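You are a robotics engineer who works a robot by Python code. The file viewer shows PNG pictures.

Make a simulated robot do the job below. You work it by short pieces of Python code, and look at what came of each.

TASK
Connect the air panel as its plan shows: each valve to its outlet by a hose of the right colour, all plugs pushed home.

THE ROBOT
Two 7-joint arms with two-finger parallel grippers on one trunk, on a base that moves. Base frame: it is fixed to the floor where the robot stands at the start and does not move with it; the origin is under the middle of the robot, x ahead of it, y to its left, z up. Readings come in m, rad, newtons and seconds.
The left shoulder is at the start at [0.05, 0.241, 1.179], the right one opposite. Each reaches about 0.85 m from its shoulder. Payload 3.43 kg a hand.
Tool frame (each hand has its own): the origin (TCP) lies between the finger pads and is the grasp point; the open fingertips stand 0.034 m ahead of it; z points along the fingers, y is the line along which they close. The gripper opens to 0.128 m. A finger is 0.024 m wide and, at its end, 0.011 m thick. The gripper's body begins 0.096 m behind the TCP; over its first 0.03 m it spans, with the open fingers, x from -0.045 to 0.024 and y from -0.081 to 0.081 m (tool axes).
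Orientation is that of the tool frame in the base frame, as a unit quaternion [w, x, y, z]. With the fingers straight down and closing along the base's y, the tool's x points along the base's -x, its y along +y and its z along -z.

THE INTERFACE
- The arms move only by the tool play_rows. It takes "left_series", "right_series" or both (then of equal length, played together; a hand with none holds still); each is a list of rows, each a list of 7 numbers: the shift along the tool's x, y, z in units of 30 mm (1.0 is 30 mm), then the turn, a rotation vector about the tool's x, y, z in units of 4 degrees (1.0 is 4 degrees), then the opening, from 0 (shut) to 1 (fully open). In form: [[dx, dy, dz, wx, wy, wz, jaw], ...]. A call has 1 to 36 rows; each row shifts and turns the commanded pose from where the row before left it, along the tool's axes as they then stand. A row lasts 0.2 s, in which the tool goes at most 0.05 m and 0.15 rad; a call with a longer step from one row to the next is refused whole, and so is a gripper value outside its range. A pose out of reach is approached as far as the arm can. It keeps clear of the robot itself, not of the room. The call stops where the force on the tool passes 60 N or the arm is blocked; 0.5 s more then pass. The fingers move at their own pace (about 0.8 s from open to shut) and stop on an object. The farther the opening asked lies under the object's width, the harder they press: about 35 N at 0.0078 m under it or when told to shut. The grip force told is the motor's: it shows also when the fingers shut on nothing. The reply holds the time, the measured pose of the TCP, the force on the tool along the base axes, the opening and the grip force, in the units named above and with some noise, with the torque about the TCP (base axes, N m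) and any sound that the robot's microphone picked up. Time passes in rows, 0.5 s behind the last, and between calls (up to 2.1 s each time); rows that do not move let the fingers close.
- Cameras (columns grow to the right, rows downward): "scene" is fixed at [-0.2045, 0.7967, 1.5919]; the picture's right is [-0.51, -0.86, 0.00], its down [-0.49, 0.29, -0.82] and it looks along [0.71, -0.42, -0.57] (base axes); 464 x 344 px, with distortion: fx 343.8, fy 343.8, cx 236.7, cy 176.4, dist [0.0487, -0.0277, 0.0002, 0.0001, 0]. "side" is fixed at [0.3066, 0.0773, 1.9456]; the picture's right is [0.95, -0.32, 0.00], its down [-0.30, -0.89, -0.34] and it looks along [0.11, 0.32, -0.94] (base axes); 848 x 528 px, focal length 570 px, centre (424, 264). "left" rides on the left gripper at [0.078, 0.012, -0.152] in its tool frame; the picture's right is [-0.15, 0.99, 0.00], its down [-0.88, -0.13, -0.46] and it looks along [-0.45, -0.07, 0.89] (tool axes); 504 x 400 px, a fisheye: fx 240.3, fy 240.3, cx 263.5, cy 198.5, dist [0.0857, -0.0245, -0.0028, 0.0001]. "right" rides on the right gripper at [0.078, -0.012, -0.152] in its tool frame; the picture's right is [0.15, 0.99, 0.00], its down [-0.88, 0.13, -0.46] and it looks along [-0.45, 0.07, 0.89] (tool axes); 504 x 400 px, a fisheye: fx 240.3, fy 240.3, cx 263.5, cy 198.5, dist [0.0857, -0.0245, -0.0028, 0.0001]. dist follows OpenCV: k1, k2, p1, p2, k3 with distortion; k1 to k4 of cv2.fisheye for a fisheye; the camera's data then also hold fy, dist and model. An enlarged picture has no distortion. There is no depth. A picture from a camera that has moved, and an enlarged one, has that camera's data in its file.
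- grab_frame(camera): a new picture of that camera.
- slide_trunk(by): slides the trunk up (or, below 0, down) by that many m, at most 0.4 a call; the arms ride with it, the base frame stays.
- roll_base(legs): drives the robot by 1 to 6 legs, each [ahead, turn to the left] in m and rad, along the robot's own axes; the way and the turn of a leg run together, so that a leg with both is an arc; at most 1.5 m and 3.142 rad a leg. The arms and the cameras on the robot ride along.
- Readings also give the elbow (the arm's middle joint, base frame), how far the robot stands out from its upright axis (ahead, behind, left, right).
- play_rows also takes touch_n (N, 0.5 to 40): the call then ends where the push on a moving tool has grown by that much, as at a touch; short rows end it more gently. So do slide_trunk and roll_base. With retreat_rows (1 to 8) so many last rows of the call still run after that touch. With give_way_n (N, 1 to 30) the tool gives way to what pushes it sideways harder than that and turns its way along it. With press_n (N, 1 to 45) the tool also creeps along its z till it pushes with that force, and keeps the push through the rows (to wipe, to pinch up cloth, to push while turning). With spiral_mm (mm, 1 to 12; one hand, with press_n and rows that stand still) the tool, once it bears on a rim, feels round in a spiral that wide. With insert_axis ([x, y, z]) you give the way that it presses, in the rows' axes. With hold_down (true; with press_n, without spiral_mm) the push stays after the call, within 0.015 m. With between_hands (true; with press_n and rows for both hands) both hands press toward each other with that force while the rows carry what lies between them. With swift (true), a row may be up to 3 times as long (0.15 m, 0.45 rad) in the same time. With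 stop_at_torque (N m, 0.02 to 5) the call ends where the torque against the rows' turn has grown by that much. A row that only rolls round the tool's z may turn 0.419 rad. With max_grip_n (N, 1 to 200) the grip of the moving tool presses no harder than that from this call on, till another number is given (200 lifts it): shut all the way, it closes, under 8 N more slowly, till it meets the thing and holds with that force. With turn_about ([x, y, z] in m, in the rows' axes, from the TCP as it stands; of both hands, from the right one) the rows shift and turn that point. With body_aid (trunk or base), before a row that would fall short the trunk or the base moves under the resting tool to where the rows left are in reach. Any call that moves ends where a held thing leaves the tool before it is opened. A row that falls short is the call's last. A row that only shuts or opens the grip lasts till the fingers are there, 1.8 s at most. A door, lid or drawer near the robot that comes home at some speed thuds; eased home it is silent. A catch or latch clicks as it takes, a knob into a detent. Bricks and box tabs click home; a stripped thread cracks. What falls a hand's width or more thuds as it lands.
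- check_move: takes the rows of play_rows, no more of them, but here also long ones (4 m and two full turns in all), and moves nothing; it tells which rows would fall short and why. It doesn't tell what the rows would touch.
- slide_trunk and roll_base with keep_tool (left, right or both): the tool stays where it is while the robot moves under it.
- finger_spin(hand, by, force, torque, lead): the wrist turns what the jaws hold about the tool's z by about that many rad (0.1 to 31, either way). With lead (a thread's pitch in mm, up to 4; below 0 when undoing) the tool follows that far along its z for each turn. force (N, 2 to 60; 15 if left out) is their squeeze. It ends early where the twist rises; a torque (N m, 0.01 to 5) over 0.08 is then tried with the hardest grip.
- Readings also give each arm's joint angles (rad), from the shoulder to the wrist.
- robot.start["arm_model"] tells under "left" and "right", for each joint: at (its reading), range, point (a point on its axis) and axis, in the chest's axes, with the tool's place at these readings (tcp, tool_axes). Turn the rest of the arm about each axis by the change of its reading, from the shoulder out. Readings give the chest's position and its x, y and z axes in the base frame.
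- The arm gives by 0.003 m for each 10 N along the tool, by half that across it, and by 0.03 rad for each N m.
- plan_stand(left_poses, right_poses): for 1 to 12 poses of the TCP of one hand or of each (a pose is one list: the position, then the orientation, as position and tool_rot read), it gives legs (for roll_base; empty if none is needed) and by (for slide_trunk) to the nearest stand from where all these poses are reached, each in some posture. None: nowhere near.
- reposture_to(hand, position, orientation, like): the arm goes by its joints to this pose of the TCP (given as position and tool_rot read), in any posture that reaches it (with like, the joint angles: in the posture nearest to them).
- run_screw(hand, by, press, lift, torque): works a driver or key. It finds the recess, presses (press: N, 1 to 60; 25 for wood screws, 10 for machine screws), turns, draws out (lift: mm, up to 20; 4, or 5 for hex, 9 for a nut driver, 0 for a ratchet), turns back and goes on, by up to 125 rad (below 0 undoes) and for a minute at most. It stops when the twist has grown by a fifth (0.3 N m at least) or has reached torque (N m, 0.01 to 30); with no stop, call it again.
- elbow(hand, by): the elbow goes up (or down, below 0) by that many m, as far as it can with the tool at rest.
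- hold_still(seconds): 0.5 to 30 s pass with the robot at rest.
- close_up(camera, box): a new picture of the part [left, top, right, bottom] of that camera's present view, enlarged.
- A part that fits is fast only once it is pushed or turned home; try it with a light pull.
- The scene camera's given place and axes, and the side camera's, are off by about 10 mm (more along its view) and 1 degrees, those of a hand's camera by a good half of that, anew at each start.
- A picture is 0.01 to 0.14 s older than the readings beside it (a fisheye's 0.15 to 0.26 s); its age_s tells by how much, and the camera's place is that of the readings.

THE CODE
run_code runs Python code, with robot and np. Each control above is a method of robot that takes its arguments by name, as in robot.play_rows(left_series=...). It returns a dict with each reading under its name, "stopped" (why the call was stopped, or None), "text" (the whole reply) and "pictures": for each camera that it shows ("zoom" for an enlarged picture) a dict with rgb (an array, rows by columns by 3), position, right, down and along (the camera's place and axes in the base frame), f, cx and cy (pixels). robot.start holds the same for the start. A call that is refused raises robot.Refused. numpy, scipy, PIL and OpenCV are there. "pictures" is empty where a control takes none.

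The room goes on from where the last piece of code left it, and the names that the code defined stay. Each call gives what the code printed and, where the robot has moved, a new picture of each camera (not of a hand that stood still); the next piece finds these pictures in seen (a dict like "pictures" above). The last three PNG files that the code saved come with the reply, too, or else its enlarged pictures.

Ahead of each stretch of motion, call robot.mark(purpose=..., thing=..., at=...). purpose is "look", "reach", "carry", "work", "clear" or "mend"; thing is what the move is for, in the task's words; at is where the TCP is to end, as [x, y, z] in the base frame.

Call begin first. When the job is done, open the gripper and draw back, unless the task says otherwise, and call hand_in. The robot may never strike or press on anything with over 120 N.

Request:
begin()

```text
The code runs in /workdir/runs/start0.
time: 0.0
left_position: [0.2064, 0.2256, 1.3074]
left_tool_rot: [0.0, -0.001, 1.0, 0.0]
left_contact_force: [-0.3, 0.0, -0.4]
left_torque: [0.0, 0.0, 0.01]
left_opening: 0.128
left_grip_force: 0.1
left_joint angles: [0.105, 2.396, 0.908, 1.861, -0.367, 1.941, -2.21]
left_elbow: [0.0361, 0.4418, 1.4152]
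right_position: [0.304, 0.0121, 1.2545]
right_tool_rot: [0.0, 0.0, 1.0, 0.0]
right_contact_force: [0.1, -0.3, 0.3]
right_torque: [-0.02, 0.01, 0.01]
right_opening: 0.128
right_grip_force: 0.1
right_joint angles: [2.175, 0.115, -1.208, 1.487, -0.951, 1.983, -1.524]
right_elbow: [0.2993, -0.2555, 1.3619]
trunk travel left (down, up): [-0.35, 0.051]
robot x, y, heading: [0.0011, 0.0022, 0.003]
stands out: [0.369, 0.28, 0.513, 0.322]
chest position: [-0.0006, -0.0008, 1.1792]
chest axes: [[1.0, 0.0, 0.0], [0.0, 1.0, 0.0], [0.0, 0.0, 1.0]]
at 0 s; pictures: scene, right, left, side
```

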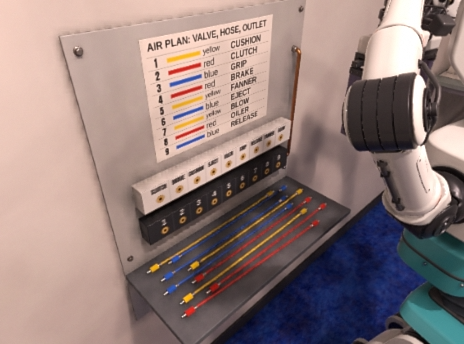

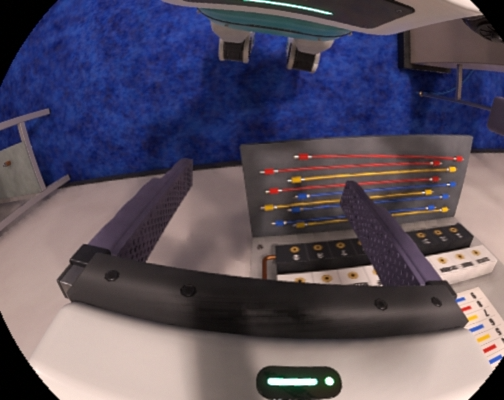

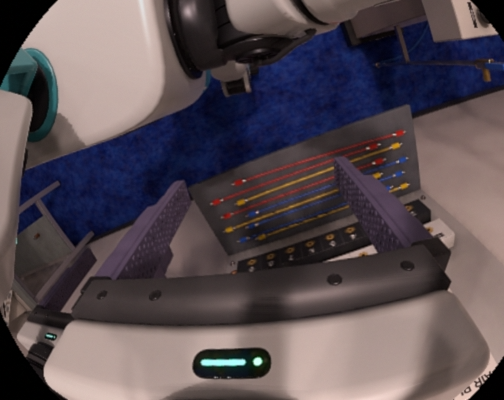

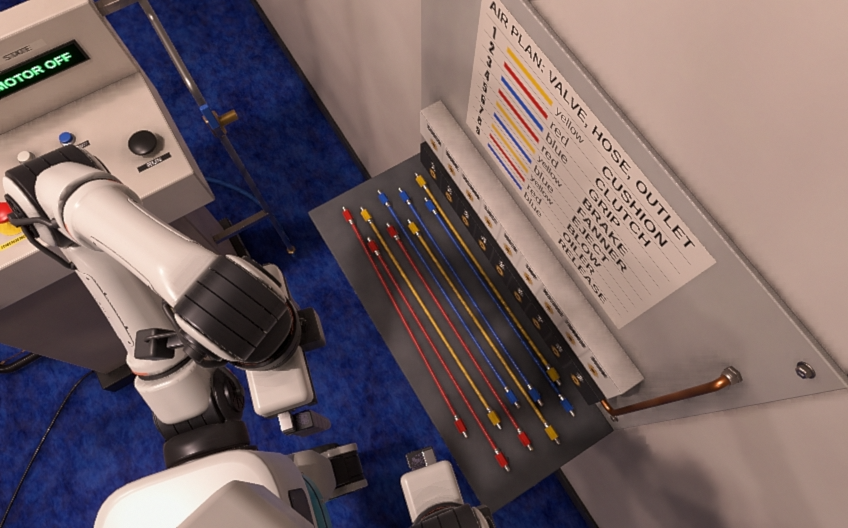

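```python
import pickle, cv2
from PIL import Image
print(robot.start.keys())
for k,v in robot.start['pictures'].items():
    print(k,{a:b for a,b in v.items() if a!='rgb'})
print(robot.start['arm_model'])
r=robot.close_up(camera='scene',box=[130,5,290,170])
print(r['text'])
z1=r['pictures']['zoom']; print({a:b for a,b in z1.items() if a!='rgb'}, z1['rgb'].shape)
r=robot.close_up(camera='scene',box=[125,150,225,250]); z2=r['pictures']['zoom']
r=robot.close_up(camera='scene',box=[205,105,305,205]); z3=r['pictures']['zoom']
```

```text
dict_keys(['stopped', 'text', 'time', 'left_position', 'left_tool_rot', 'left_contact_force', 'left_torque', 'left_opening', 'left_grip_force', 'left_joint angles', 'left_elbow', 'right_position', 'right_tool_rot', 'right_contact_force', 'right_torque', 'right_opening', 'right_grip_force', 'right_joint angles', 'right_elbow', 'trunk travel left (down, up)', 'robot x, y, heading', 'stands out', 'chest position', 'chest axes', 'pictures', 'arm_model'])
scene {'position': array([-0.2045,  0.7967,  1.5919]), 'right': array([-0.5138, -0.8579,  0.    ]), 'down': array([-0.487 ,  0.2916, -0.8233]), 'along': array([ 0.7063, -0.423 , -0.5676]), 'f': 343.8, 'cx': 236.7, 'cy': 176.4, 'fy': 343.8, 'dist': array([ 0.0487, -0.0277,  0.0002,  0.0001,  0.    ]), 'model': 'radial', 'age_s': 0.117}
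right {'position': array([2.2740e-01, 1.3000e-03, 1.4064e+00]), 'right': array([-1.451e-01,  9.894e-01,  1.000e-04]), 'down': array([0.8807, 0.1291, 0.4558]), 'along': array([ 0.451 ,  0.0663, -0.8901]), 'f': 240.3, 'cx': 263.5, 'cy': 198.5, 'fy': 240.3, 'dist': array([ 0.0857, -0.0245, -0.0028,  0.0001]), 'model': 'fisheye', 'age_s': 0.221}
left {'position': array([0.1281, 0.2361, 1.4591]), 'right': array([ 1.462e-01,  9.892e-01, -3.000e-04]), 'down': array([ 0.8804, -0.13  ,  0.456 ]), 'along': array([ 0.4511, -0.0669, -0.8899]), 'f': 240.3, 'cx': 263.5, 'cy': 198.5, 'fy': 240.3, 'dist': array([ 0.0857, -0.0245, -0.0028,  0.0001]), 'model': 'fisheye', 'age_s': 0.172}
side {'position': array([0.3066, 0.0773, 1.9456]), 'right': array([ 0.9474, -0.3201,  0.    ]), 'down': array([-0.3014, -0.8918, -0.3373]), 'along': array([ 0.108 ,  0.3196, -0.9414]), 'f': 569.7, 'cx': 424.0, 'cy': 264.0, 'age_s': 0.111}
{'left': {'at': [0.10402, 2.39669, 0.90687, 1.85965, -0.366, 1.94133, -2.20994], 'range': [[-1.15192, 2.96706], [-0.40143, 2.56563], [-2.56563, 2.56563], [0.03491, 2.51327], [-2.86234, 2.86234], [-2.00713, 2.00713], [-3.00197, 3.00197]], 'point': [[0.05, 0.1767, 0.0], [0.05, 0.2411, 0.0], [0.0429, 0.3042, 0.068], [0.0375, 0.4397, 0.2386], [0.0926, 0.3776, 0.2907], [0.206, 0.225, 0.3646], [0.206, 0.225, 0.3096]], 'axis': [[0.0, -1.0, 0.0], [0.9946, 0.0, 0.1039], [0.0764, -0.6779, -0.7311], [0.8268, 0.4529, -0.3336], [-0.556, 0.7482, -0.3621], [0.8026, 0.5965, 0.0], [0.0, 0.0, 1.0]], 'slides': [False, False, False, False, False, False, False], 'tcp': [0.206, 0.225, 0.1286], 'tool_axes': [[-1.0, 0.0001, 0.0], [0.0001, 1.0, 0.0], [0.0, 0.0, -1.0]]}, 'right': {'at': [2.17398, 0.11572, -1.2069, 1.4865, -0.95173, 1.98252, -1.5228], 'range': [[-1.15192, 2.96706], [-0.40143, 2.56563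], [-2.56563, 2.56563], [0.03491, 2.51327], [-2.86234, 2.86234], [-2.00713, 2.00713], [-3.00197, 3.00197]], 'point': [[0.05, -0.1768, 0.0], [0.05, -0.2412, 0.0], [0.1261, -0.2519, 0.0524], [0.3013, -0.2584, 0.1818], [0.3136, -0.1743, 0.2309], [0.3047, 0.0124, 0.3126], [0.3047, 0.0124, 0.2576]], 'axis': [[0.0, -1.0, 0.0], [0.5673, 0.0, -0.8235], [0.818, -0.1154, 0.5635], [-0.564, -0.3535, 0.7463], [-0.0438, 0.9153, 0.4004], [-0.9989, -0.0478, 0.0], [0.0, 0.0002, -1.0]], 'slides': [False, False, False, False, False, False, False], 'tcp': [0.3047, 0.0124, 0.0766], 'tool_axes': [[-1.0, 0.0001, 0.0], [0.0001, 1.0, 0.0002], [0.0, 0.0002, -1.0]]}}
2.13 times; it has an f, cx and cy of its own
{'position': array([-0.2045,  0.7967,  1.5919]), 'right': array([-0.5138, -0.8579,  0.    ]), 'down': array([-0.487 ,  0.2916, -0.8233]), 'along': array([ 0.7063, -0.423 , -0.5676]), 'f': 732.6, 'cx': 288.5, 'cy': 361.4, 'age_s': 0.117} (348, 464, 3)
at 0 s; pictures: 002_zoom.png, 003_zoom.png, 004_zoom.png
```

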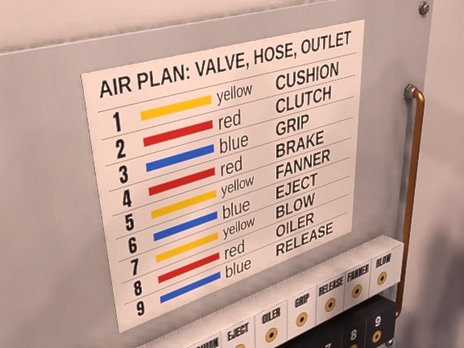

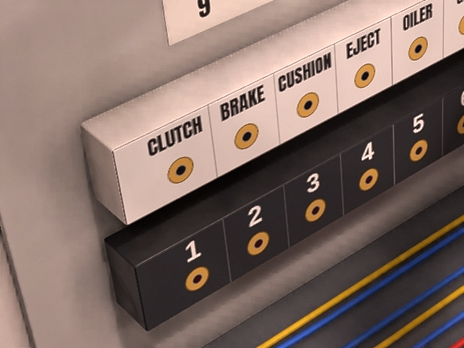

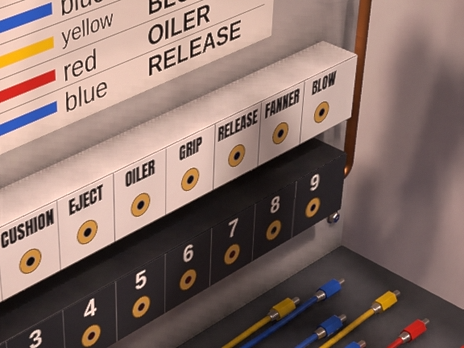

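```python
r=robot.close_up(camera='side',box=[325,160,465,270]); s1=r['pictures']['zoom']
r=robot.close_up(camera='side',box=[440,355,600,485]); s2=r['pictures']['zoom']
r=robot.close_up(camera='scene',box=[135,245,235,325]); s3=r['pictures']['zoom']
for z in (s1,s2,s3): print({a:b for a,b in z.items() if a!='rgb'}, z['rgb'].shape)
```

```text
{'position': array([0.3066, 0.0773, 1.9456]), 'right': array([ 0.9474, -0.3201,  0.    ]), 'down': array([-0.3014, -0.8918, -0.3373]), 'along': array([ 0.108 ,  0.3196, -0.9414]), 'f': 2734.7, 'cx': 563.2, 'cy': 499.2, 'age_s': 0.111} (528, 848, 3)
{'position': array([0.3066, 0.0773, 1.9456]), 'right': array([ 0.9474, -0.3201,  0.    ]), 'down': array([-0.3014, -0.8918, -0.3373]), 'along': array([ 0.108 ,  0.3196, -0.9414]), 'f': 2314.0, 'cx': 34.1, 'cy': -369.6, 'age_s': 0.111} (528, 848, 3)
{'position': array([-0.2045,  0.7967,  1.5919]), 'right': array([-0.5138, -0.8579,  0.    ]), 'down': array([-0.487 ,  0.2916, -0.8233]), 'along': array([ 0.7063, -0.423 , -0.5676]), 'f': 1510.4, 'cx': 457.8, 'cy': -299.8, 'age_s': 0.117} (348, 464, 3)
at 0 s; pictures: 005_zoom.png, 006_zoom.png, 007_zoom.png
```

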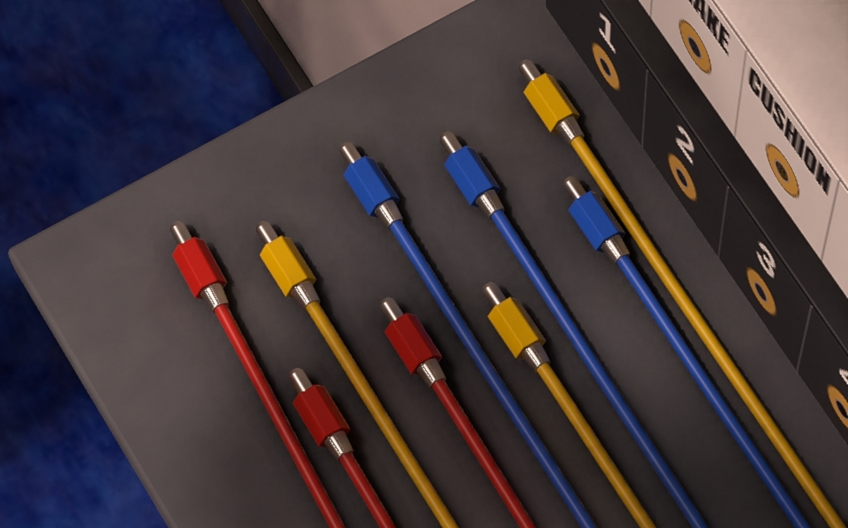

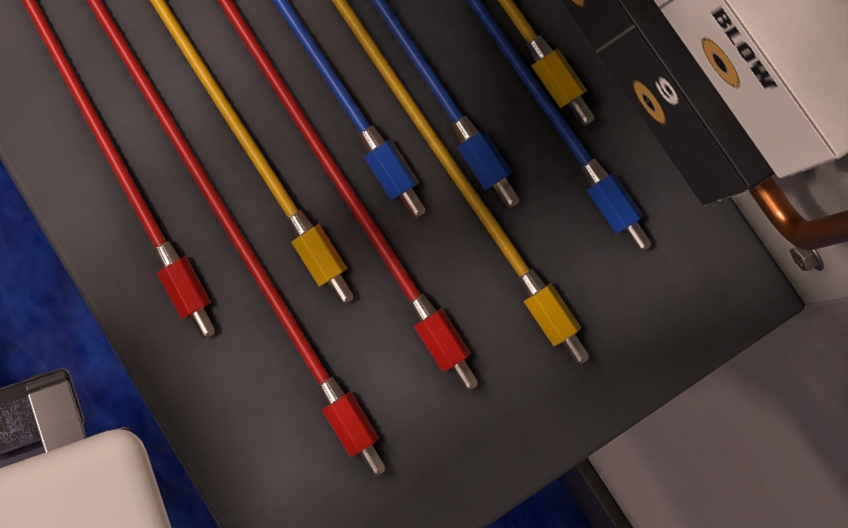

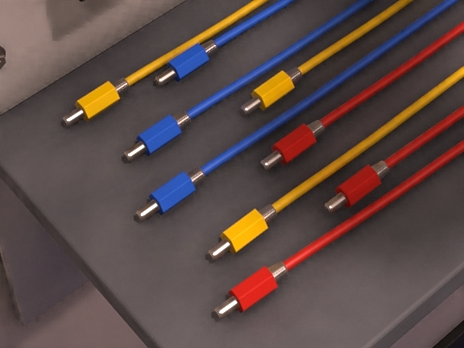

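```python
r=robot.close_up(camera='right',box=[240,135,370,295]); h1=r['pictures']['zoom']
r=robot.close_up(camera='right',box=[380,135,504,285]); h2=r['pictures']['zoom']
r=robot.close_up(camera='left',box=[200,120,440,290]); h3=r['pictures']['zoom']
for z in (h1,h2,h3): print({a:b for a,b in z.items() if a!='rgb'}, z['rgb'].shape)
```

```text
{'position': array([2.2740e-01, 1.3000e-03, 1.4064e+00]), 'right': array([-1.451e-01,  9.894e-01,  1.000e-04]), 'down': array([0.8807, 0.1291, 0.4558]), 'along': array([ 0.451 ,  0.0663, -0.8901]), 'f': 694.1, 'cx': 117.8, 'cy': 196.5, 'age_s': 0.221} (504, 504, 3)
{'position': array([2.2740e-01, 1.3000e-03, 1.4064e+00]), 'right': array([-1.451e-01,  9.894e-01,  1.000e-04]), 'down': array([0.8807, 0.1291, 0.4558]), 'along': array([ 0.451 ,  0.0663, -0.8901]), 'f': 522.8, 'cx': -269.8, 'cy': 212.0, 'age_s': 0.221} (504, 504, 3)
{'position': array([0.1281, 0.2361, 1.4591]), 'right': array([ 1.462e-01,  9.892e-01, -3.000e-04]), 'down': array([ 0.8804, -0.13  ,  0.456 ]), 'along': array([ 0.4511, -0.0669, -0.8899]), 'f': 427.1, 'cx': 119.1, 'cy': 236.4, 'age_s': 0.172} (504, 504, 3)
at 0 s; pictures: 008_zoom.png, 009_zoom.png, 010_zoom.png
```

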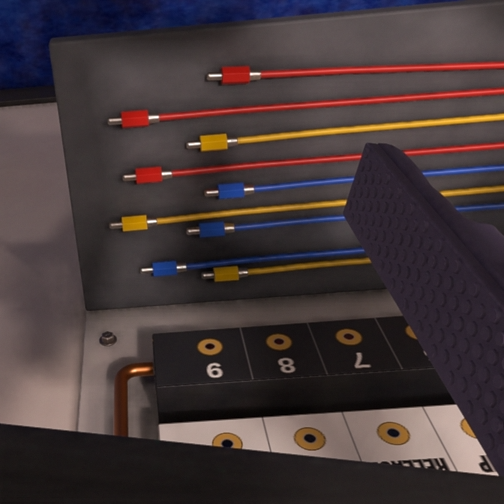

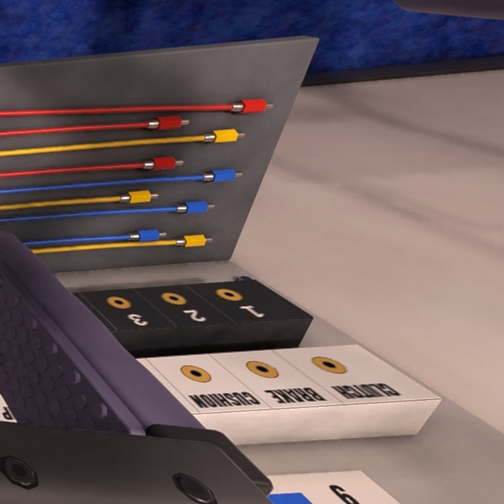

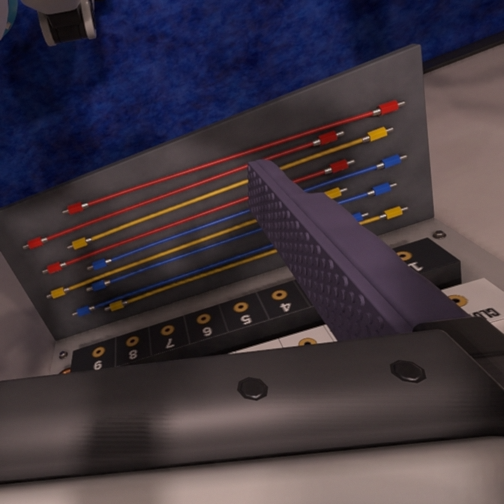

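```python
from scipy.spatial.transform import Rotation as Rot
from scipy.optimize import least_squares
def camR(c): 
    M=np.array([c['right'],c['down'],c['along']]); U,S,Vt=np.linalg.svd(M); return U@Vt
def ray(c,u,v):
    if 'model' in c and c['model']=='fisheye':
        K=np.array([[c['f'],0,c['cx']],[0,c['fy'],c['cy']],[0,0,1]])
        p=cv2.fisheye.undistortPoints(np.array([[[u,v]]],float),K,np.array(c['dist']))[0,0]
    elif 'model' in c and c['model']=='radial':
        K=np.array([[c['f'],0,c['cx']],[0,c['fy'],c['cy']],[0,0,1]])
        p=cv2.undistortPoints(np.array([[[u,v]]],float),K,np.array(c['dist']))[0,0]
    else: p=np.array([(u-c['cx'])/c['f'],(v-c['cy'])/c['f']])
    d=camR(c).T@np.array([p[0],p[1],1]); return np.array(c['position']),d/np.linalg.norm(d)
def proj(c,P):
    P=np.atleast_2d(P); q=(P-c['position'])@camR(c).T
    if c.get('model')=='fisheye':
        K=np.array([[c['f'],0,c['cx']],[0,c['fy'],c['cy']],[0,0,1]])
        return cv2.fisheye.projectPoints(q[None].astype(float),np.zeros(3),np.zeros(3),K,np.array(c['dist']))[0][0]
    if c.get('model')=='radial':
        K=np.array([[c['f'],0,c['cx']],[0,c['fy'],c['cy']],[0,0,1]])
        return cv2.projectPoints(q.astype(float),np.zeros(3),np.zeros(3),K,np.array(c['dist']))[0][:,0]
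    return np.c_[q[:,0]/q[:,2]*c['f']+c['cx'],q[:,1]/q[:,2]*c['f']+c['cy']]
def tri(obs):
    A=np.zeros((3,3));b=np.zeros(3);rs=[ray(*o) for o in obs]
    for p,d in rs:
        M=np.eye(3)-np.outer(d,d);A+=M;b+=M@p
    X=np.linalg.solve(A,b)
    return X,[round(float(np.linalg.norm(np.cross(X-p,d))*1000),1) for p,d in rs]
np.set_printoptions(precision=4,suppress=True,linewidth=160)
print('V1',tri([(z2,197,278),(s1,606,67),(h2,229,295),(h3,405,256)]))
print('V2',tri([(z2,258,243),(s1,681,176),(h2,174,298)]))
print('V3',tri([(z2,315,210),(s1,761,291),(h2,119,302)]))
print('V9',tri([(z3,312,207),(s2,650,102),(h1,209,346),(h3,97,352)]))
print('O2',tri([(z2,246,136),(s1,695,47),(h2,261,369)]))
print('O3',tri([(z2,308,104),(s1,782,170),(h2,196,373)]))
print('O9',tri([(z3,321,112),(s2,720,62),(h1,227,443)]))
print('redL',tri([(s3,252,288),(s1,199,266),(h2,254,106),(h3,388,107)]))
print('yelL',tri([(s3,98,100),(s1,550,102),(h2,194,241),(h3,395,212)]))
print('redR',tri([(s2,184,287),(h1,235,74),(h3,75,208)]))
print('yelR',tri([(s2,559,78),(h1,226,273),(h3,115,305)]))
```

```text
V1 (array([0.4977, 0.6041, 0.9239]), [4.6, 5.7, 5.7, 6.2])
V2 (array([0.5117, 0.5463, 0.9261]), [2.6, 5.2, 5.9])
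V3 (array([0.5257, 0.4873, 0.9259]), [2.7, 5.2, 5.7])
V9 (array([0.6073, 0.1333, 0.9252]), [5.0, 3.0, 4.7, 5.4])
O2 (array([0.5124, 0.5456, 1.0357]), [2.5, 5.2, 5.6])
O3 (array([0.5253, 0.4865, 1.0367]), [2.4, 5.3, 5.8])
O9 (array([0.6073, 0.1346, 1.0365]), [2.7, 4.5, 4.1])
redL (array([0.3097, 0.6239, 0.8065]), [4.9, 6.3, 7.2, 9.9])
yelL (array([0.4881, 0.6543, 0.8076]), [4.9, 6.6, 6.1, 7.7])
redR (array([0.394 , 0.1268, 0.8164]), [3.9, 3.1, 3.5])
yelR (array([0.6004, 0.1624, 0.8118]), [4.3, 5.1, 4.7])
at 0 s; pictures: none, as the robot has not moved
```

```python
import time
cams0=robot.start['pictures']
def zoom_at(cam,c,P,half=None,mag=6):
    uv=proj(c,P)[0]; H,W=c['rgb'].shape[:2]
    hw,hh=(W/mag/2,H/mag/2) if half is None else (half,half)
    l=min(max(uv[0]-hw,0),W-2*hw); t=min(max(uv[1]-hh,0),H-2*hh)
    return robot.close_up(camera=cam,box=[int(l),int(t),int(l+2*hw),int(t+2*hh)])['pictures']['zoom']
V1=np.array([0.4977,0.6041,0.925]);V9=np.array([0.6073,0.1333,0.925])
S0={}
for i in range(9):
    S0['V%d'%(i+1)]=V1+(V9-V1)*i/8; S0['O%d'%(i+1)]=S0['V%d'%(i+1)]+[0,0,0.111]
t=time.time()
Z={}
for cam in ['scene','side','right','left']:
    for k,P in S0.items():
        Z[cam,k]=zoom_at(cam,cams0[cam],P)
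print(time.time()-t)
def crop(z,P,h=50):
    uv=proj(z,P)[0]; im=np.pad(z['rgb'],((200,200),(200,200),(0,0)))
    u,v=int(round(uv[0]))+200,int(round(uv[1]))+200
    o=im[max(v-h,0):v+h,max(u-h,0):u+h]
    return o if o.shape[:2]==(2*h,2*h) else np.zeros((2*h,2*h,3),np.uint8)
rows=[]
for cam in ['scene','side','right','left']:
    for p in 'OV':
        rows.append(np.hstack([crop(Z[cam,p+str(i+1)],S0[p+str(i+1)],60) for i in range(9)]))
Image.fromarray(np.vstack(rows)).save('a.png')
```

```text
49.35089302062988
at 0 s; pictures: a.png
```

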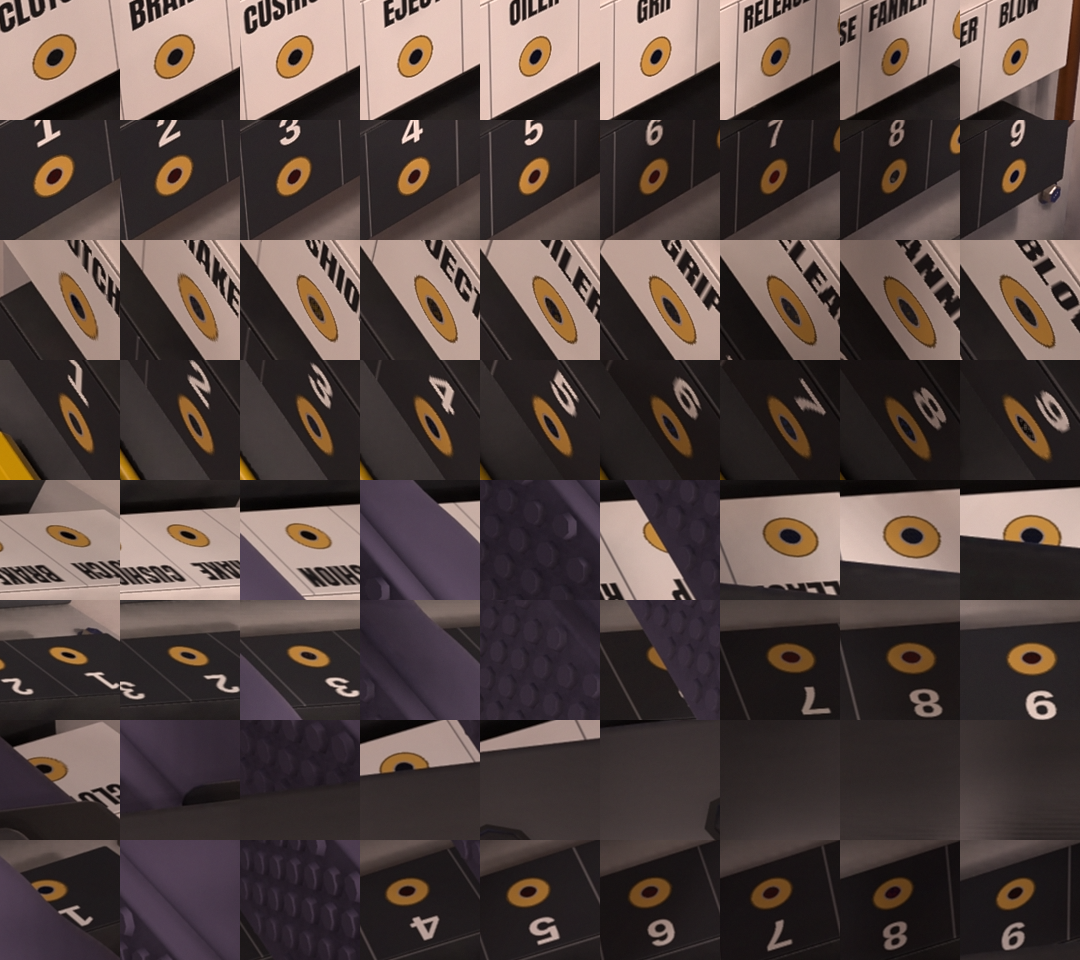

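```python
def ring(z,P,h=55,minarea=100):
    uv=proj(z,P)[0]; im=z['rgb']
    hsv=cv2.cvtColor(cv2.GaussianBlur(im,(3,3),0),cv2.COLOR_RGB2HSV)
    m=((hsv[...,0]>=9)&(hsv[...,0]<=24)&(hsv[...,1]>120)&(hsv[...,2]>60)).astype(np.uint8)
    cs,_=cv2.findContours(m,cv2.RETR_EXTERNAL,cv2.CHAIN_APPROX_NONE)
    best=None
    for c in cs:
        if cv2.contourArea(c)<minarea or len(c)<10: continue
        e=cv2.fitEllipse(cv2.convexHull(c) if False else c); d=np.hypot(e[0][0]-uv[0],e[0][1]-uv[1])
        q=cv2.contourArea(c)/(np.pi*e[1][0]*e[1][1]/4)
        if d<h and (best is None or d<best[0]): best=(d,e,q)
    return best
OBS=[]
good={'scene':list(S0),'side':list(S0),'right':['O1','O2','O3','O7','O8','V1','V2','V3','V7','V8','V9'],'left':['V4','V5','V6','V7','V8','V9']}
for cam in good:
    for k in good[cam]:
        b=ring(Z[cam,k],S0[k])
        z=Z[cam,k]
        dist=np.dot(S0[k]-z['position'],z['along'])
        print(cam,k,np.round(b[1][0],1),np.round(np.array(b[1][1])*dist/z['f']*1000,1),round(b[2],3))
        OBS.append((cam,k,z,b[1][0]))
```

```text
scene V1 [228.4 171.4] [14.7 23.2] 0.999
scene O1 [230.  172.6] [14.9 21.8] 0.999
scene V2 [226.6 172.9] [14.4 22.9] 0.998
scene O2 [230.  174.1] [14.5 21.6] 0.999
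scene V3 [229.3 172.8] [13.9 22.6] 0.999
scene O3 [228.2 174.4] [13.9 21.4] 0.998
scene V4 [228.4 173.6] [13.7 22.7] 0.998
scene O4 [230.7 174.9] [13.4 21.3] 0.999
scene V5 [227.6 171.6] [13.3 22.4] 0.998
scene O5 [229.6 172.9] [12.9 21.2] 0.998
scene V6 [230.4 172.9] [12.2 21.6] 0.997
scene O6 [228.3 174. ] [12.5 21.3] 0.998
scene V7 [228.4 171.1] [11.7 21.3] 0.997
scene O7 [230.1 175.4] [12.  21.5] 0.997
scene V8 [227.8 171.6] [11.3 21.2] 0.997
scene O8 [230.8 172.5] [11.5 21.3] 0.998
scene V9 [229.6 174.5] [11.7 22.4] 0.997
scene O9 [229.9 172.4] [11.  21.5] 0.997
side V1 [444.  268.7] [ 6.  22.2] 0.997
side O1 [444.2 274.6] [ 5.9 21.8] 0.997
side V2 [443.5 268.9] [ 6.1 22. ] 0.998
side O2 [444.4 273.8] [ 6.  21.7] 0.998
side V3 [440.4 273.9] [ 6.2 21.9] 0.998
side O3 [442.8 272.8] [ 6.2 21.5] 0.998
side V4 [440.1 271. ] [ 6.3 21.9] 0.999
side O4 [441.4 276.5] [ 6.3 21.5] 0.999
side V5 [439.9 272.7] [ 6.3 22.1] 0.998
side O5 [441.4 274.4] [ 6.4 21.5] 0.998
side V6 [437.  273.1] [ 6.  21.2] 0.998
side O6 [439.2 277.6] [ 6.5 21.6] 0.998
side V7 [434.7 272.6] [ 6.  21.2] 0.998
side O7 [438.3 275. ] [ 6.6 21.9] 0.998
side V8 [436.5 272.2] [ 5.9 21.3] 0.998
side O8 [436.4 279.4] [ 6.7 22.2] 0.998
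side V9 [432.6 276.4] [ 6.3 22.6] 0.999
side O9 [433.  278.2] [ 6.6 22.6] 0.999
right O1 [276.  230.7] [10.6 32.5] 0.996
right O2 [209.9 223.2] [11.2 30.7] 0.996
right O3 [217.2 223.7] [12.  29.1] 0.997
right O7 [240.2 232.9] [15.3 23.6] 0.998
right O8 [250.5 235.5] [15.9 22.5] 0.999
right V1 [220.  231.2] [11.8 31. ] 0.995
right V2 [221.9 231.6] [11.9 29.4] 0.996
right V3 [227.2 232.9] [12.6 28.2] 0.997
right V7 [249.6 238.7] [13.1 22.4] 0.998
right V8 [249.6 241.8] [13.5 21.8] 0.999
right V9 [260.3 243.5] [14.6 22.3] 0.999
left V4 [222.9 232.4] [13.9 22.6] 0.998
left V5 [226.  236.2] [14.1 22.1] 0.998
left V6 [234.5 238.3] [13.6 21.1] 0.998
left V7 [240.  238.9] [13.4 20.7] 0.998
left V8 [242.4 241. ] [12.8 20.5] 0.998
left V9 [255.  240.5] [13.  21.5] 0.998
at 0 s; pictures: none, as the robot has not moved
```

```python
def on_z(c,u,v,z):
    p,d=ray(c,u,v); return p+d*(z-p[2])/d[2]
# hoses from front (0) to back (8)
col=['red','red','yellow','red','blue','yellow','blue','blue','yellow']
Lpx=[(199,266),(321,414),(287,266),(413,342),(371,186),(516,327),(471,175),(595,220),(550,102)]
Rpx=[(184,287),(351,424),(319,255),(442,340),(391,170),(552,315),(485,160),(614,204),(559,78)]
P0={}
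for i in range(9):
    P0['L%d'%i]=on_z(s1,*Lpx[i],0.81);P0['R%d'%i]=on_z(s2,*Rpx[i],0.81)
    print(i,col[i],P0['L%d'%i],P0['R%d'%i],np.linalg.norm(P0['L%d'%i]-P0['R%d'%i]))
for cam in ['scene','side','right','left']:
    for k,P in P0.items():
        Z[cam,k]=zoom_at(cam,cams0[cam],P)
rows=[]
for cam in ['scene','side','right','left']:
    for p in 'LR':
        rows.append(np.hstack([crop(Z[cam,p+str(i)],P0[p+str(i)],70) for i in range(9)]))
Image.fromarray(np.vstack(rows)).save('a.png')
```

```text
0 red [0.316  0.6226 0.81  ] [0.3984 0.1274 0.81  ] 0.5020358353697233
1 red [0.3474 0.5356 0.81  ] [0.451  0.0449 0.81  ] 0.5015113807915457
2 yellow [0.3539 0.6098 0.81  ] [0.4642 0.1207 0.81  ] 0.5014348375024874
3 red [0.3969 0.5557 0.81  ] [0.505  0.0661 0.81  ] 0.5014635149422122
4 blue [0.4021 0.6361 0.81  ] [0.5113 0.1466 0.81  ] 0.5015345864068997
5 yellow [0.4431 0.5478 0.81  ] [0.5584 0.0599 0.81  ] 0.5013377128852833
6 blue [0.4474 0.6267 0.81  ] [0.5559 0.1365 0.81  ] 0.5020883859851988
7 blue [0.4941 0.5868 0.81  ] [0.6065 0.0976 0.81  ] 0.5019844629726837
8 yellow [0.4939 0.6508 0.81  ] [0.6051 0.1613 0.81  ] 0.5019613721449017
at 0 s; pictures: a.png
```

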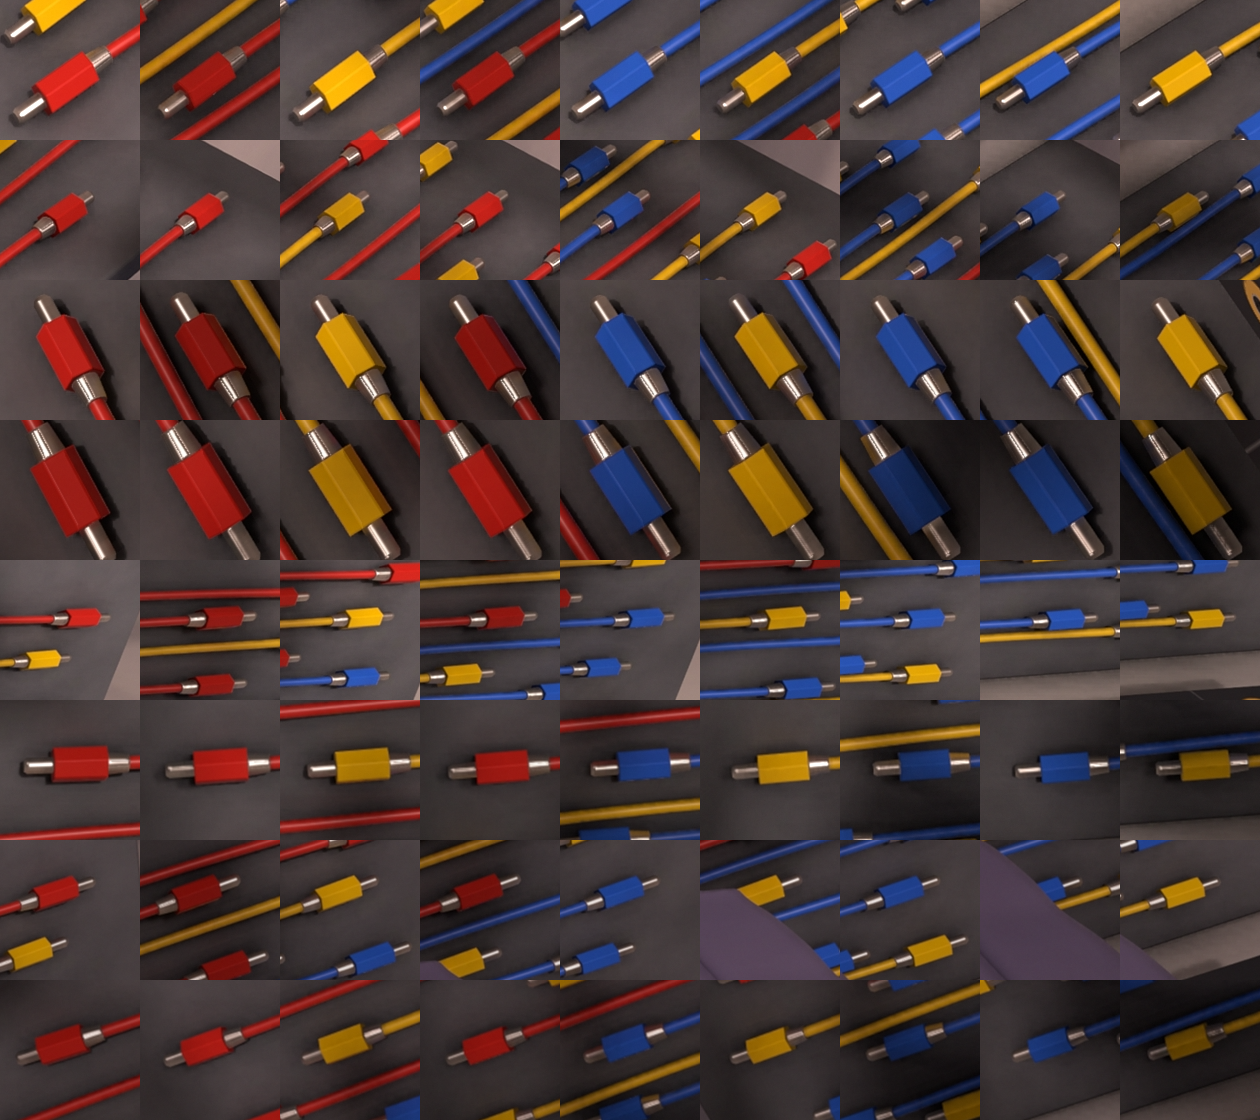

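```python
def cmask(im,c):
    hsv=cv2.cvtColor(cv2.GaussianBlur(im,(3,3),0),cv2.COLOR_RGB2HSV).astype(int)
    h,s,v=hsv[...,0],hsv[...,1],hsv[...,2]
    if c=='red': m=((h<=6)|(h>=172))&(s>150)&(v>40)
    if c=='yellow': m=(h>=14)&(h<=30)&(s>160)&(v>50)
    if c=='blue': m=(h>=102)&(h<=120)&(s>135)&(v>35)
    return m.astype(np.uint8)
def blob(z,P,c,k=5):
    uv=proj(z,P)[0]; m=cmask(z['rgb'],c)
    m=cv2.morphologyEx(m,cv2.MORPH_OPEN,np.ones((k,k),np.uint8))
    n,lab,st,cen=cv2.connectedComponentsWithStats(m)
    ds=[np.hypot(*(cen[i]-uv)) if st[i,4]>150 else 1e9 for i in range(1,n)]
    i=int(np.argmin(ds))+1
    return cen[i],st[i,4],ds[i-1]
for cam in ['scene','side','right','left']:
    for k,P in P0.items():
        if cam=='left' and k in('L5','L7'): continue
        c,a,d=blob(Z[cam,k],P,col[int(k[1])])
        OBS.append((cam,k,Z[cam,k],tuple(c)))
        print(cam,k,a,round(d),end=' | ')
    print()
def adj(c,p):
    c=dict(c); R=camR(c); R2=Rot.from_rotvec(p[3:6]).as_matrix()@R
    c['position']=np.array(c['position'])+R.T@p[:3]; c['right'],c['down'],c['along']=R2; return c
CN=['scene','side','right','left']; PK=list(P0)
def model(x):
    o=x[24:27];th=x[27];sp=x[28];dz=x[29];dn=x[30];zp=x[31]
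    n=np.array([np.cos(th),np.sin(th),0]);u=np.array([np.sin(th),-np.cos(th),0])
    M={}
    for i in range(9):
        M['V%d'%(i+1)]=o+u*sp*(i-4);M['O%d'%(i+1)]=o+u*sp*(i-4)+[0,0,dz]+n*dn
    for j,k in enumerate(PK): M[k]=np.r_[x[32+2*j:34+2*j],zp]
    return M
def res(x):
    M=model(x);r=[]
    for cam,k,z,uv in OBS:
        c=adj(z,x[6*CN.index(cam):6*CN.index(cam)+6])
        r+=list((proj(c,M[k])[0]-uv)/(0.5 if k[0] in 'VO' else 1.0))
    for i,cam in enumerate(CN):
        s=1 if i<2 else 0.55
        r+=list(x[6*i:6*i+3]/(s*np.array([.006,.006,.012])))+list(x[6*i+3:6*i+6]/(s*0.010))
    return np.array(r)
x0=np.r_[np.zeros(24),(V1+V9)/2,0.229,0.06,0.11,0,0.81,np.concatenate([P0[k][:2] for k in PK])]
sol=least_squares(res,x0,loss='soft_l1',x_scale=0.01)
x=sol.x;print(x[:24].reshape(4,6));print(x[24:32],np.degrees(x[27]));r=res(x);print(np.sqrt(np.mean(r**2)),np.abs(r).max())
C=np.linalg.inv(sol.jac.T@sol.jac);print(np.sqrt(np.diag(C))[:34])
M=model(x)
for i in range(9): print(i,col[i],M['L%d'%i],M['R%d'%i],np.linalg.norm(M['L%d'%i]-M['R%d'%i]))
```

```text
scene L0 2114 12 | scene R0 975 4 | scene L1 1884 11 | scene R1 812 5 | scene L2 2071 12 | scene R2 901 6 | scene L3 1807 10 | scene R3 801 6 | scene L4 1796 12 | scene R4 759 7 | scene L5 1707 10 | scene R5 766 7 | scene L6 1651 11 | scene R6 669 7 | scene L7 1402 10 | scene R7 654 9 | scene L8 1791 11 | scene R8 820 9 | 
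side L0 2832 2 | side R0 4041 1 | side L1 3002 3 | side R1 4257 1 | side L2 2849 3 | side R2 3964 1 | side L3 2890 3 | side R3 4094 1 | side L4 2510 4 | side R4 3086 3 | side L5 2677 4 | side R5 4106 0 | side L6 2320 4 | side R6 3395 2 | side L7 2305 3 | side R7 3550 1 | side L8 2609 3 | side R8 3531 0 | 
right L0 573 18 | right R0 1947 12 | right L1 813 18 | right R1 1813 11 | right L2 664 19 | right R2 1828 13 | right L3 776 19 | right R3 1692 12 | right L4 561 20 | right R4 1480 15 | right L5 861 20 | right R5 1584 13 | right L6 590 20 | right R6 1410 15 | right L7 658 19 | right R7 1357 15 | right L8 654 19 | right R8 1393 15 | 
left L0 1014 23 | left R0 1458 12 | left L1 1256 22 | left R1 1264 8 | left L2 1060 22 | left R2 1391 10 | left L3 1144 22 | left R3 1206 7 | left L4 858 21 | left R4 1137 9 | left R5 1139 5 | left L6 875 21 | left R6 1077 9 | left R7 977 6 | left L8 943 20 | left R8 1036 9 | 
[[ 0.0043 -0.0031  0.0073  0.0075 -0.0019  0.0105]
 [ 0.0013 -0.0055  0.0025  0.0085  0.0072  0.0122]
 [-0.0038 -0.0006  0.0023 -0.0018  0.002   0.0002]
 [ 0.0045 -0.0013 -0.0032  0.001   0.0025 -0.0042]]
[0.5487 0.3664 0.9232 0.2365 0.0601 0.1099 0.0006 0.8085] 13.550089739157306
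0.47620127571538856 1.5662729751961137
[0.0054 0.0043 0.0081 0.0017 0.0034 0.0026 0.0036 0.0039 0.0071 0.0013 0.0024 0.0037 0.0045 0.0025 0.0043 0.0024 0.0019 0.0034 0.0038 0.0026 0.0043 0.0028
 0.0024 0.0035 0.0053 0.0045 0.0071 0.0038 0.0007 0.0013 0.0003 0.0083 0.0039 0.0061]
0 red [0.3046 0.6187 0.8085] [0.3945 0.1257 0.8085] 0.5011680532433442
1 red [0.3373 0.5327 0.8085] [0.4481 0.0438 0.8085] 0.5012835715051278
2 yellow [0.3428 0.607  0.8085] [0.4603 0.1199 0.8085] 0.5011134304671431
3 red [0.386  0.5532 0.8085] [0.5022 0.0656 0.8085] 0.501203560051662
4 blue [0.3902 0.634  0.8085] [0.5065 0.1465 0.8085] 0.5012184629105867
5 yellow [0.4322 0.5462 0.8085] [0.5556 0.0604 0.8085] 0.5012222662256753
6 blue [0.4354 0.6246 0.8085] [0.5515 0.1371 0.8085] 0.5011951852422578
7 blue [0.4826 0.5853 0.8085] [0.6032 0.0989 0.8085] 0.5011173090533407
8 yellow [0.4817 0.649  0.8085] [0.6006 0.1625 0.8085] 0.5008565031899124
at 0 s; pictures: none, as the robot has not moved
```

```python
CAL={cam:x[6*i:6*i+6].copy() for i,cam in enumerate(CN)}
TH=x[27]; N=np.array([np.cos(TH),np.sin(TH),0]);U=np.array([np.sin(TH),-np.cos(TH),0]);UP=np.array([0,0,1.])
OP=x[24:27].copy()
def pc(P): d=np.array(P)-OP; return np.array([d@U,d@N,d[2]])
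def rect(z,P,a,b,w,h,s):
    gx,gy=np.meshgrid(np.arange(-w,w,s),np.arange(h,-h,-s))
    pts=P+gx[...,None]*a+gy[...,None]*b
    uv=proj(z,pts.reshape(-1,3)).reshape(gx.shape+(2,)).astype(np.float32)
    return cv2.remap(z['rgb'],uv[...,0],uv[...,1],cv2.INTER_CUBIC)
ims=[]
for cam,k in [('side','R2'),('side','R5'),('right','R2'),('scene','L2'),('side','L2')]:
    z=adj(Z[cam,k],CAL[cam]); i=k[1]; a=M['R'+i]-M['L'+i];a/=np.linalg.norm(a)
    v=M[k]-z['position'];v/=np.linalg.norm(v); b=np.cross(a,v);b/=np.linalg.norm(b)
    print(cam,k,'view along a',v@a,'elev angle about axis',np.degrees(np.arctan2(v@N,-v[2])))
    im=rect(z,M[k],a,b,0.04,0.012,0.0001)
    im=np.clip(im*1.4,0,255).astype(np.uint8).copy()
    for j in range(0,800,50): cv2.line(im,(j,0),(j,12 if j%100 else 24),(255,255,255),1)
    for j in range(20,240,50): cv2.line(im,(0,j),(15,j),(255,255,255),1)
    ims.append(im)
Image.fromarray(np.vstack(ims)).save('a.png')
for i in range(9): print(i,col[i],pc(M['L%d'%i]),pc(M['R%d'%i]))
```

```text
side R2 view along a -0.0008008496386900459 elev angle about axis 7.773530828379064
side R5 view along a 0.07050698074394599 elev angle about axis 11.626659560223024
right R2 view along a -0.09908204733241406 elev angle about axis 23.102521763079505
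scene L2 view along a 0.3139519791852287 elev angle about axis 31.81795577914909
side L2 view along a -0.4009226247078637 elev angle about axis 7.768094066919632
0 red [-0.3025 -0.1782 -0.1147] [ 0.1979 -0.2064 -0.1147]
1 red [-0.2112 -0.1665 -0.1147] [ 0.29   -0.1734 -0.1147]
2 yellow [-0.2822 -0.1438 -0.1147] [ 0.219  -0.1437 -0.1147]
3 red [-0.2197 -0.1145 -0.1147] [ 0.2815 -0.1157 -0.1147]
4 blue [-0.2973 -0.0914 -0.1147] [ 0.2039 -0.0926 -0.1147]
5 yellow [-0.2021 -0.0712 -0.1147] [ 0.299  -0.065  -0.1147]
6 blue [-0.2776 -0.0497 -0.1147] [ 0.2236 -0.051  -0.1147]
7 blue [-0.2283 -0.013  -0.1147] [ 0.2728 -0.0097 -0.1147]
8 yellow [-0.2905  0.0011 -0.1147] [ 0.2104  0.0027 -0.1147]
at 0 s; pictures: a.png
```

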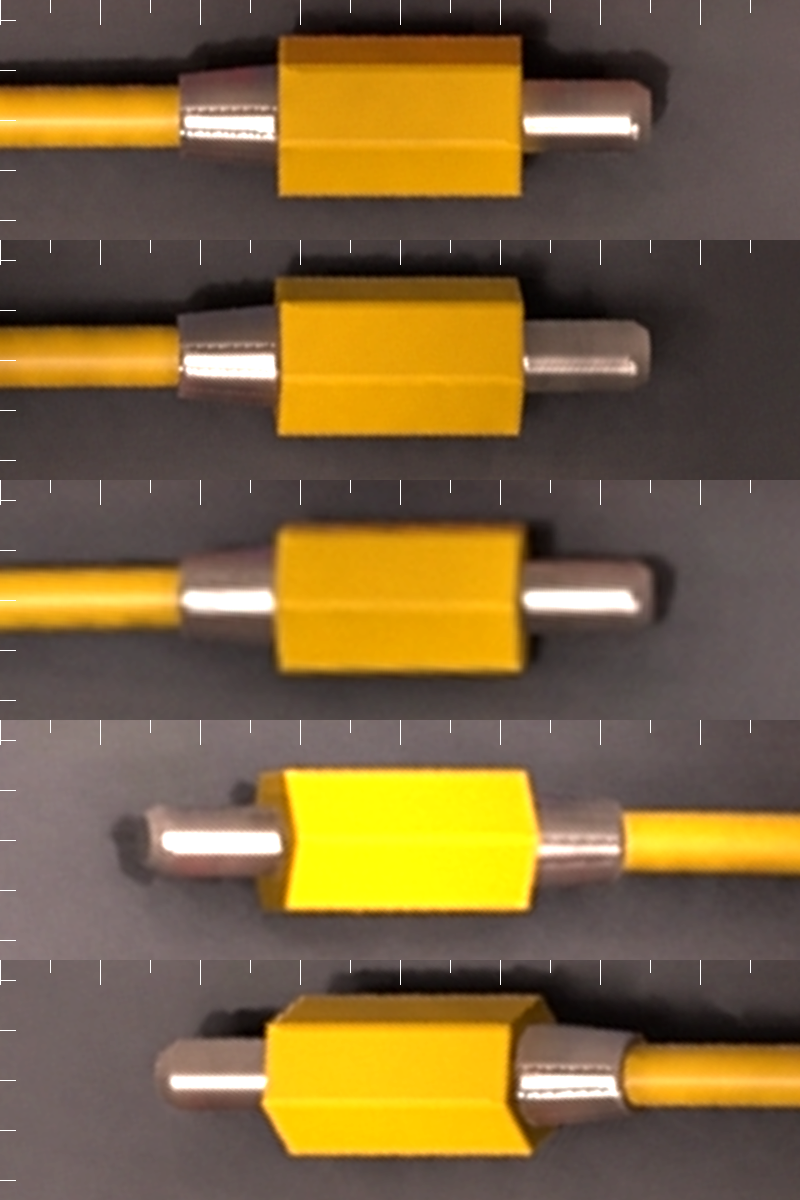

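```python
cs={cam:adj(cams0[cam],CAL[cam]) for cam in CN}
sd=cs['side']
for nm,uv,z in [('shelf FL',(309,212),.8015),('shelf FR',(497,512),.8015),('shelf BR',(613,431),.8015)]:
    P=on_z(sd,*uv,z);print(nm,P,pc(P))
def on_n(c,u,v,n):
    p,d=ray(c,u,v); return p+d*(n-(p-OP)@N)/(d@N)
a2=adj(z2,CAL['scene']);a3=adj(z3,CAL['scene'])
for nm,c,uv in [('Oblk TL',a2,(113,150)),('Oblk BL',a2,(127,225)),('Vblk TL',a2,(133,259)),('Vblk BL',a2,(146,331)),('Oblk TR',a3,(357,53)),('Oblk BR',a3,(352,121)),('Vblk TR',a3,(345,153)),('Vblk BR',a3,(341,207))]:
    print(nm,pc(on_n(c,*uv,0)))
for z in (0.0,0.8,0.95,1.1):
    print(z,[ (nm,on_z(sd,*uv,z)[:2]) for nm,uv in [('corner',(213,197)),('frontL',(0,290)),('run',(143,143)),('estop',(3,212))]])
a=robot.close_up(camera='side',box=[0,0,440,400])['pictures']['zoom']
b=robot.close_up(camera='left',box=[280,0,504,130])['pictures']['zoom']
c=robot.close_up(camera='right',box=[330,0,504,150])['pictures']['zoom']
```

```text
shelf FL [0.2259 0.6561 0.8015] [-0.3573 -0.2459 -0.1217]
shelf FR [ 0.4086 -0.0395  0.8015] [ 0.3618 -0.2314 -0.1217]
shelf BR [0.6711 0.0266 0.8015] [ 0.359   0.0394 -0.1217]
Oblk TL [-0.2896 -0.      0.155 ]
Oblk BL [-0.2898 -0.      0.0862]
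Vblk TL [-0.2901 -0.      0.053 ]
Vblk BL [-0.2906 -0.     -0.0225]
Oblk TR [ 0.2877 -0.      0.1572]
Oblk BR [ 0.2918 -0.      0.0806]
Vblk TR [ 0.2859 -0.      0.0457]
Vblk BR [ 0.2892  0.     -0.0216]
0.0 [('corner', array([-0.1626,  1.2301])), ('frontL', array([-0.9561,  1.1021])), ('run', array([-0.3789,  1.5453])), ('estop', array([-0.9231,  1.4113]))]
0.8 [('corner', array([0.0316, 0.7581])), ('frontL', array([-0.4355,  0.6828])), ('run', array([-0.0957,  0.9437])), ('estop', array([-0.4161,  0.8648]))]
0.95 [('corner', array([0.0681, 0.6696])), ('frontL', array([-0.3379,  0.6041])), ('run', array([-0.0426,  0.8309])), ('estop', array([-0.321 ,  0.7623]))]
1.1 [('corner', array([0.1045, 0.5811])), ('frontL', array([-0.2403,  0.5255])), ('run', array([0.0105, 0.7181])), ('estop', array([-0.2259,  0.6599]))]
at 0 s; pictures: 155_zoom.png, 156_zoom.png, 157_zoom.png
```

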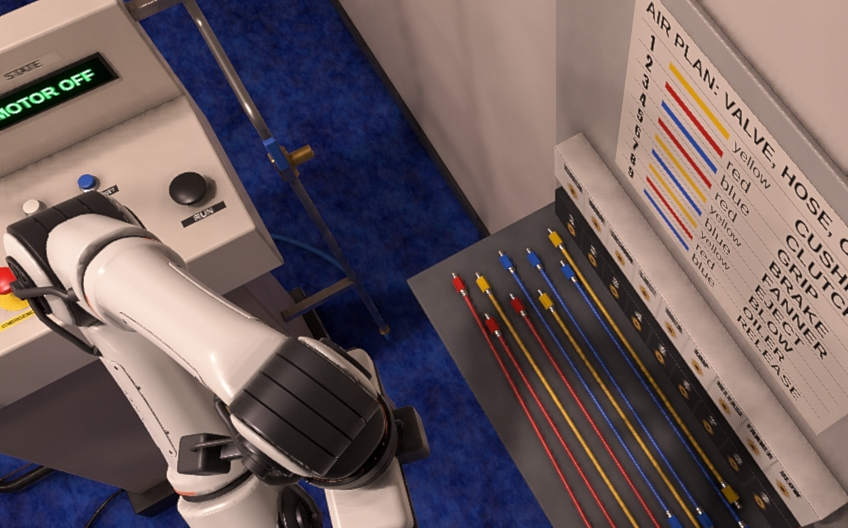

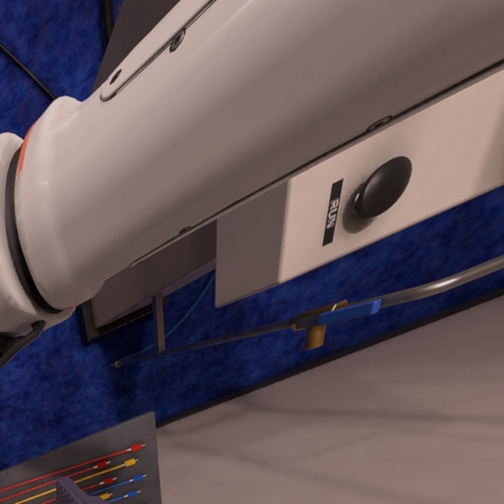

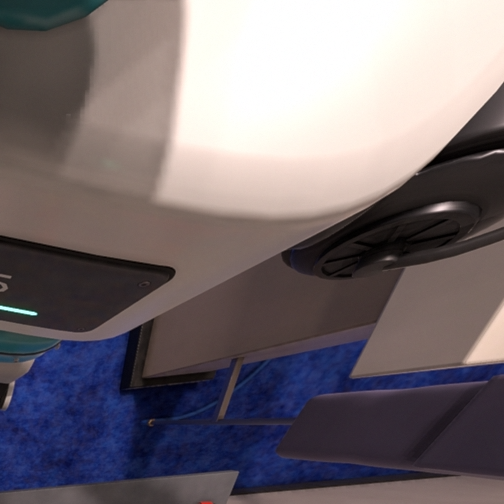

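```python
A=adj(a,CAL['side']);B=adj(b,CAL['left']);Cc=adj(c,CAL['right'])
print('top corner',tri([(A,281,260),(B,279,282)]))
print('run',tri([(A,188,188),(B,385,186)]))
print('pipe end',tri([(A,384,331),(B,117,364),(Cc,152,422)]))
print('low corner',tri([(A,268,270),(B,216,306),(Cc,351,376)]))
print('valve',tri([(A,308,153),(B,315,346)]))
g1=robot.close_up(camera='side',box=[200,240,500,528])['pictures']['zoom']
g2=robot.close_up(camera='scene',box=[300,0,464,344])['pictures']['zoom']
Image.fromarray(cv2.resize(cams0['right']['rgb'],None,fx=2,fy=2,interpolation=cv2.INTER_CUBIC)).save('a.png')
Image.fromarray(g1['rgb']).save('b.png');Image.fromarray(cv2.resize(g2['rgb'],None,fx=2,fy=2)).save('c.png')
```

```text
top corner (array([0.0755, 0.613 , 1.0584]), [18.6, 18.6])
run (array([-0.0472,  0.8387,  0.9423]), [0.9, 0.9])
pipe end (array([0.0892, 0.8583, 0.1607]), [2.5, 1.3, 1.6])
low corner (array([0.0296, 0.733 , 0.8211]), [16.5, 7.1, 10.0])
valve (array([0.1365, 0.8681, 0.9081]), [1.4, 1.4])
at 0 s; pictures: a.png, b.png, c.png
```

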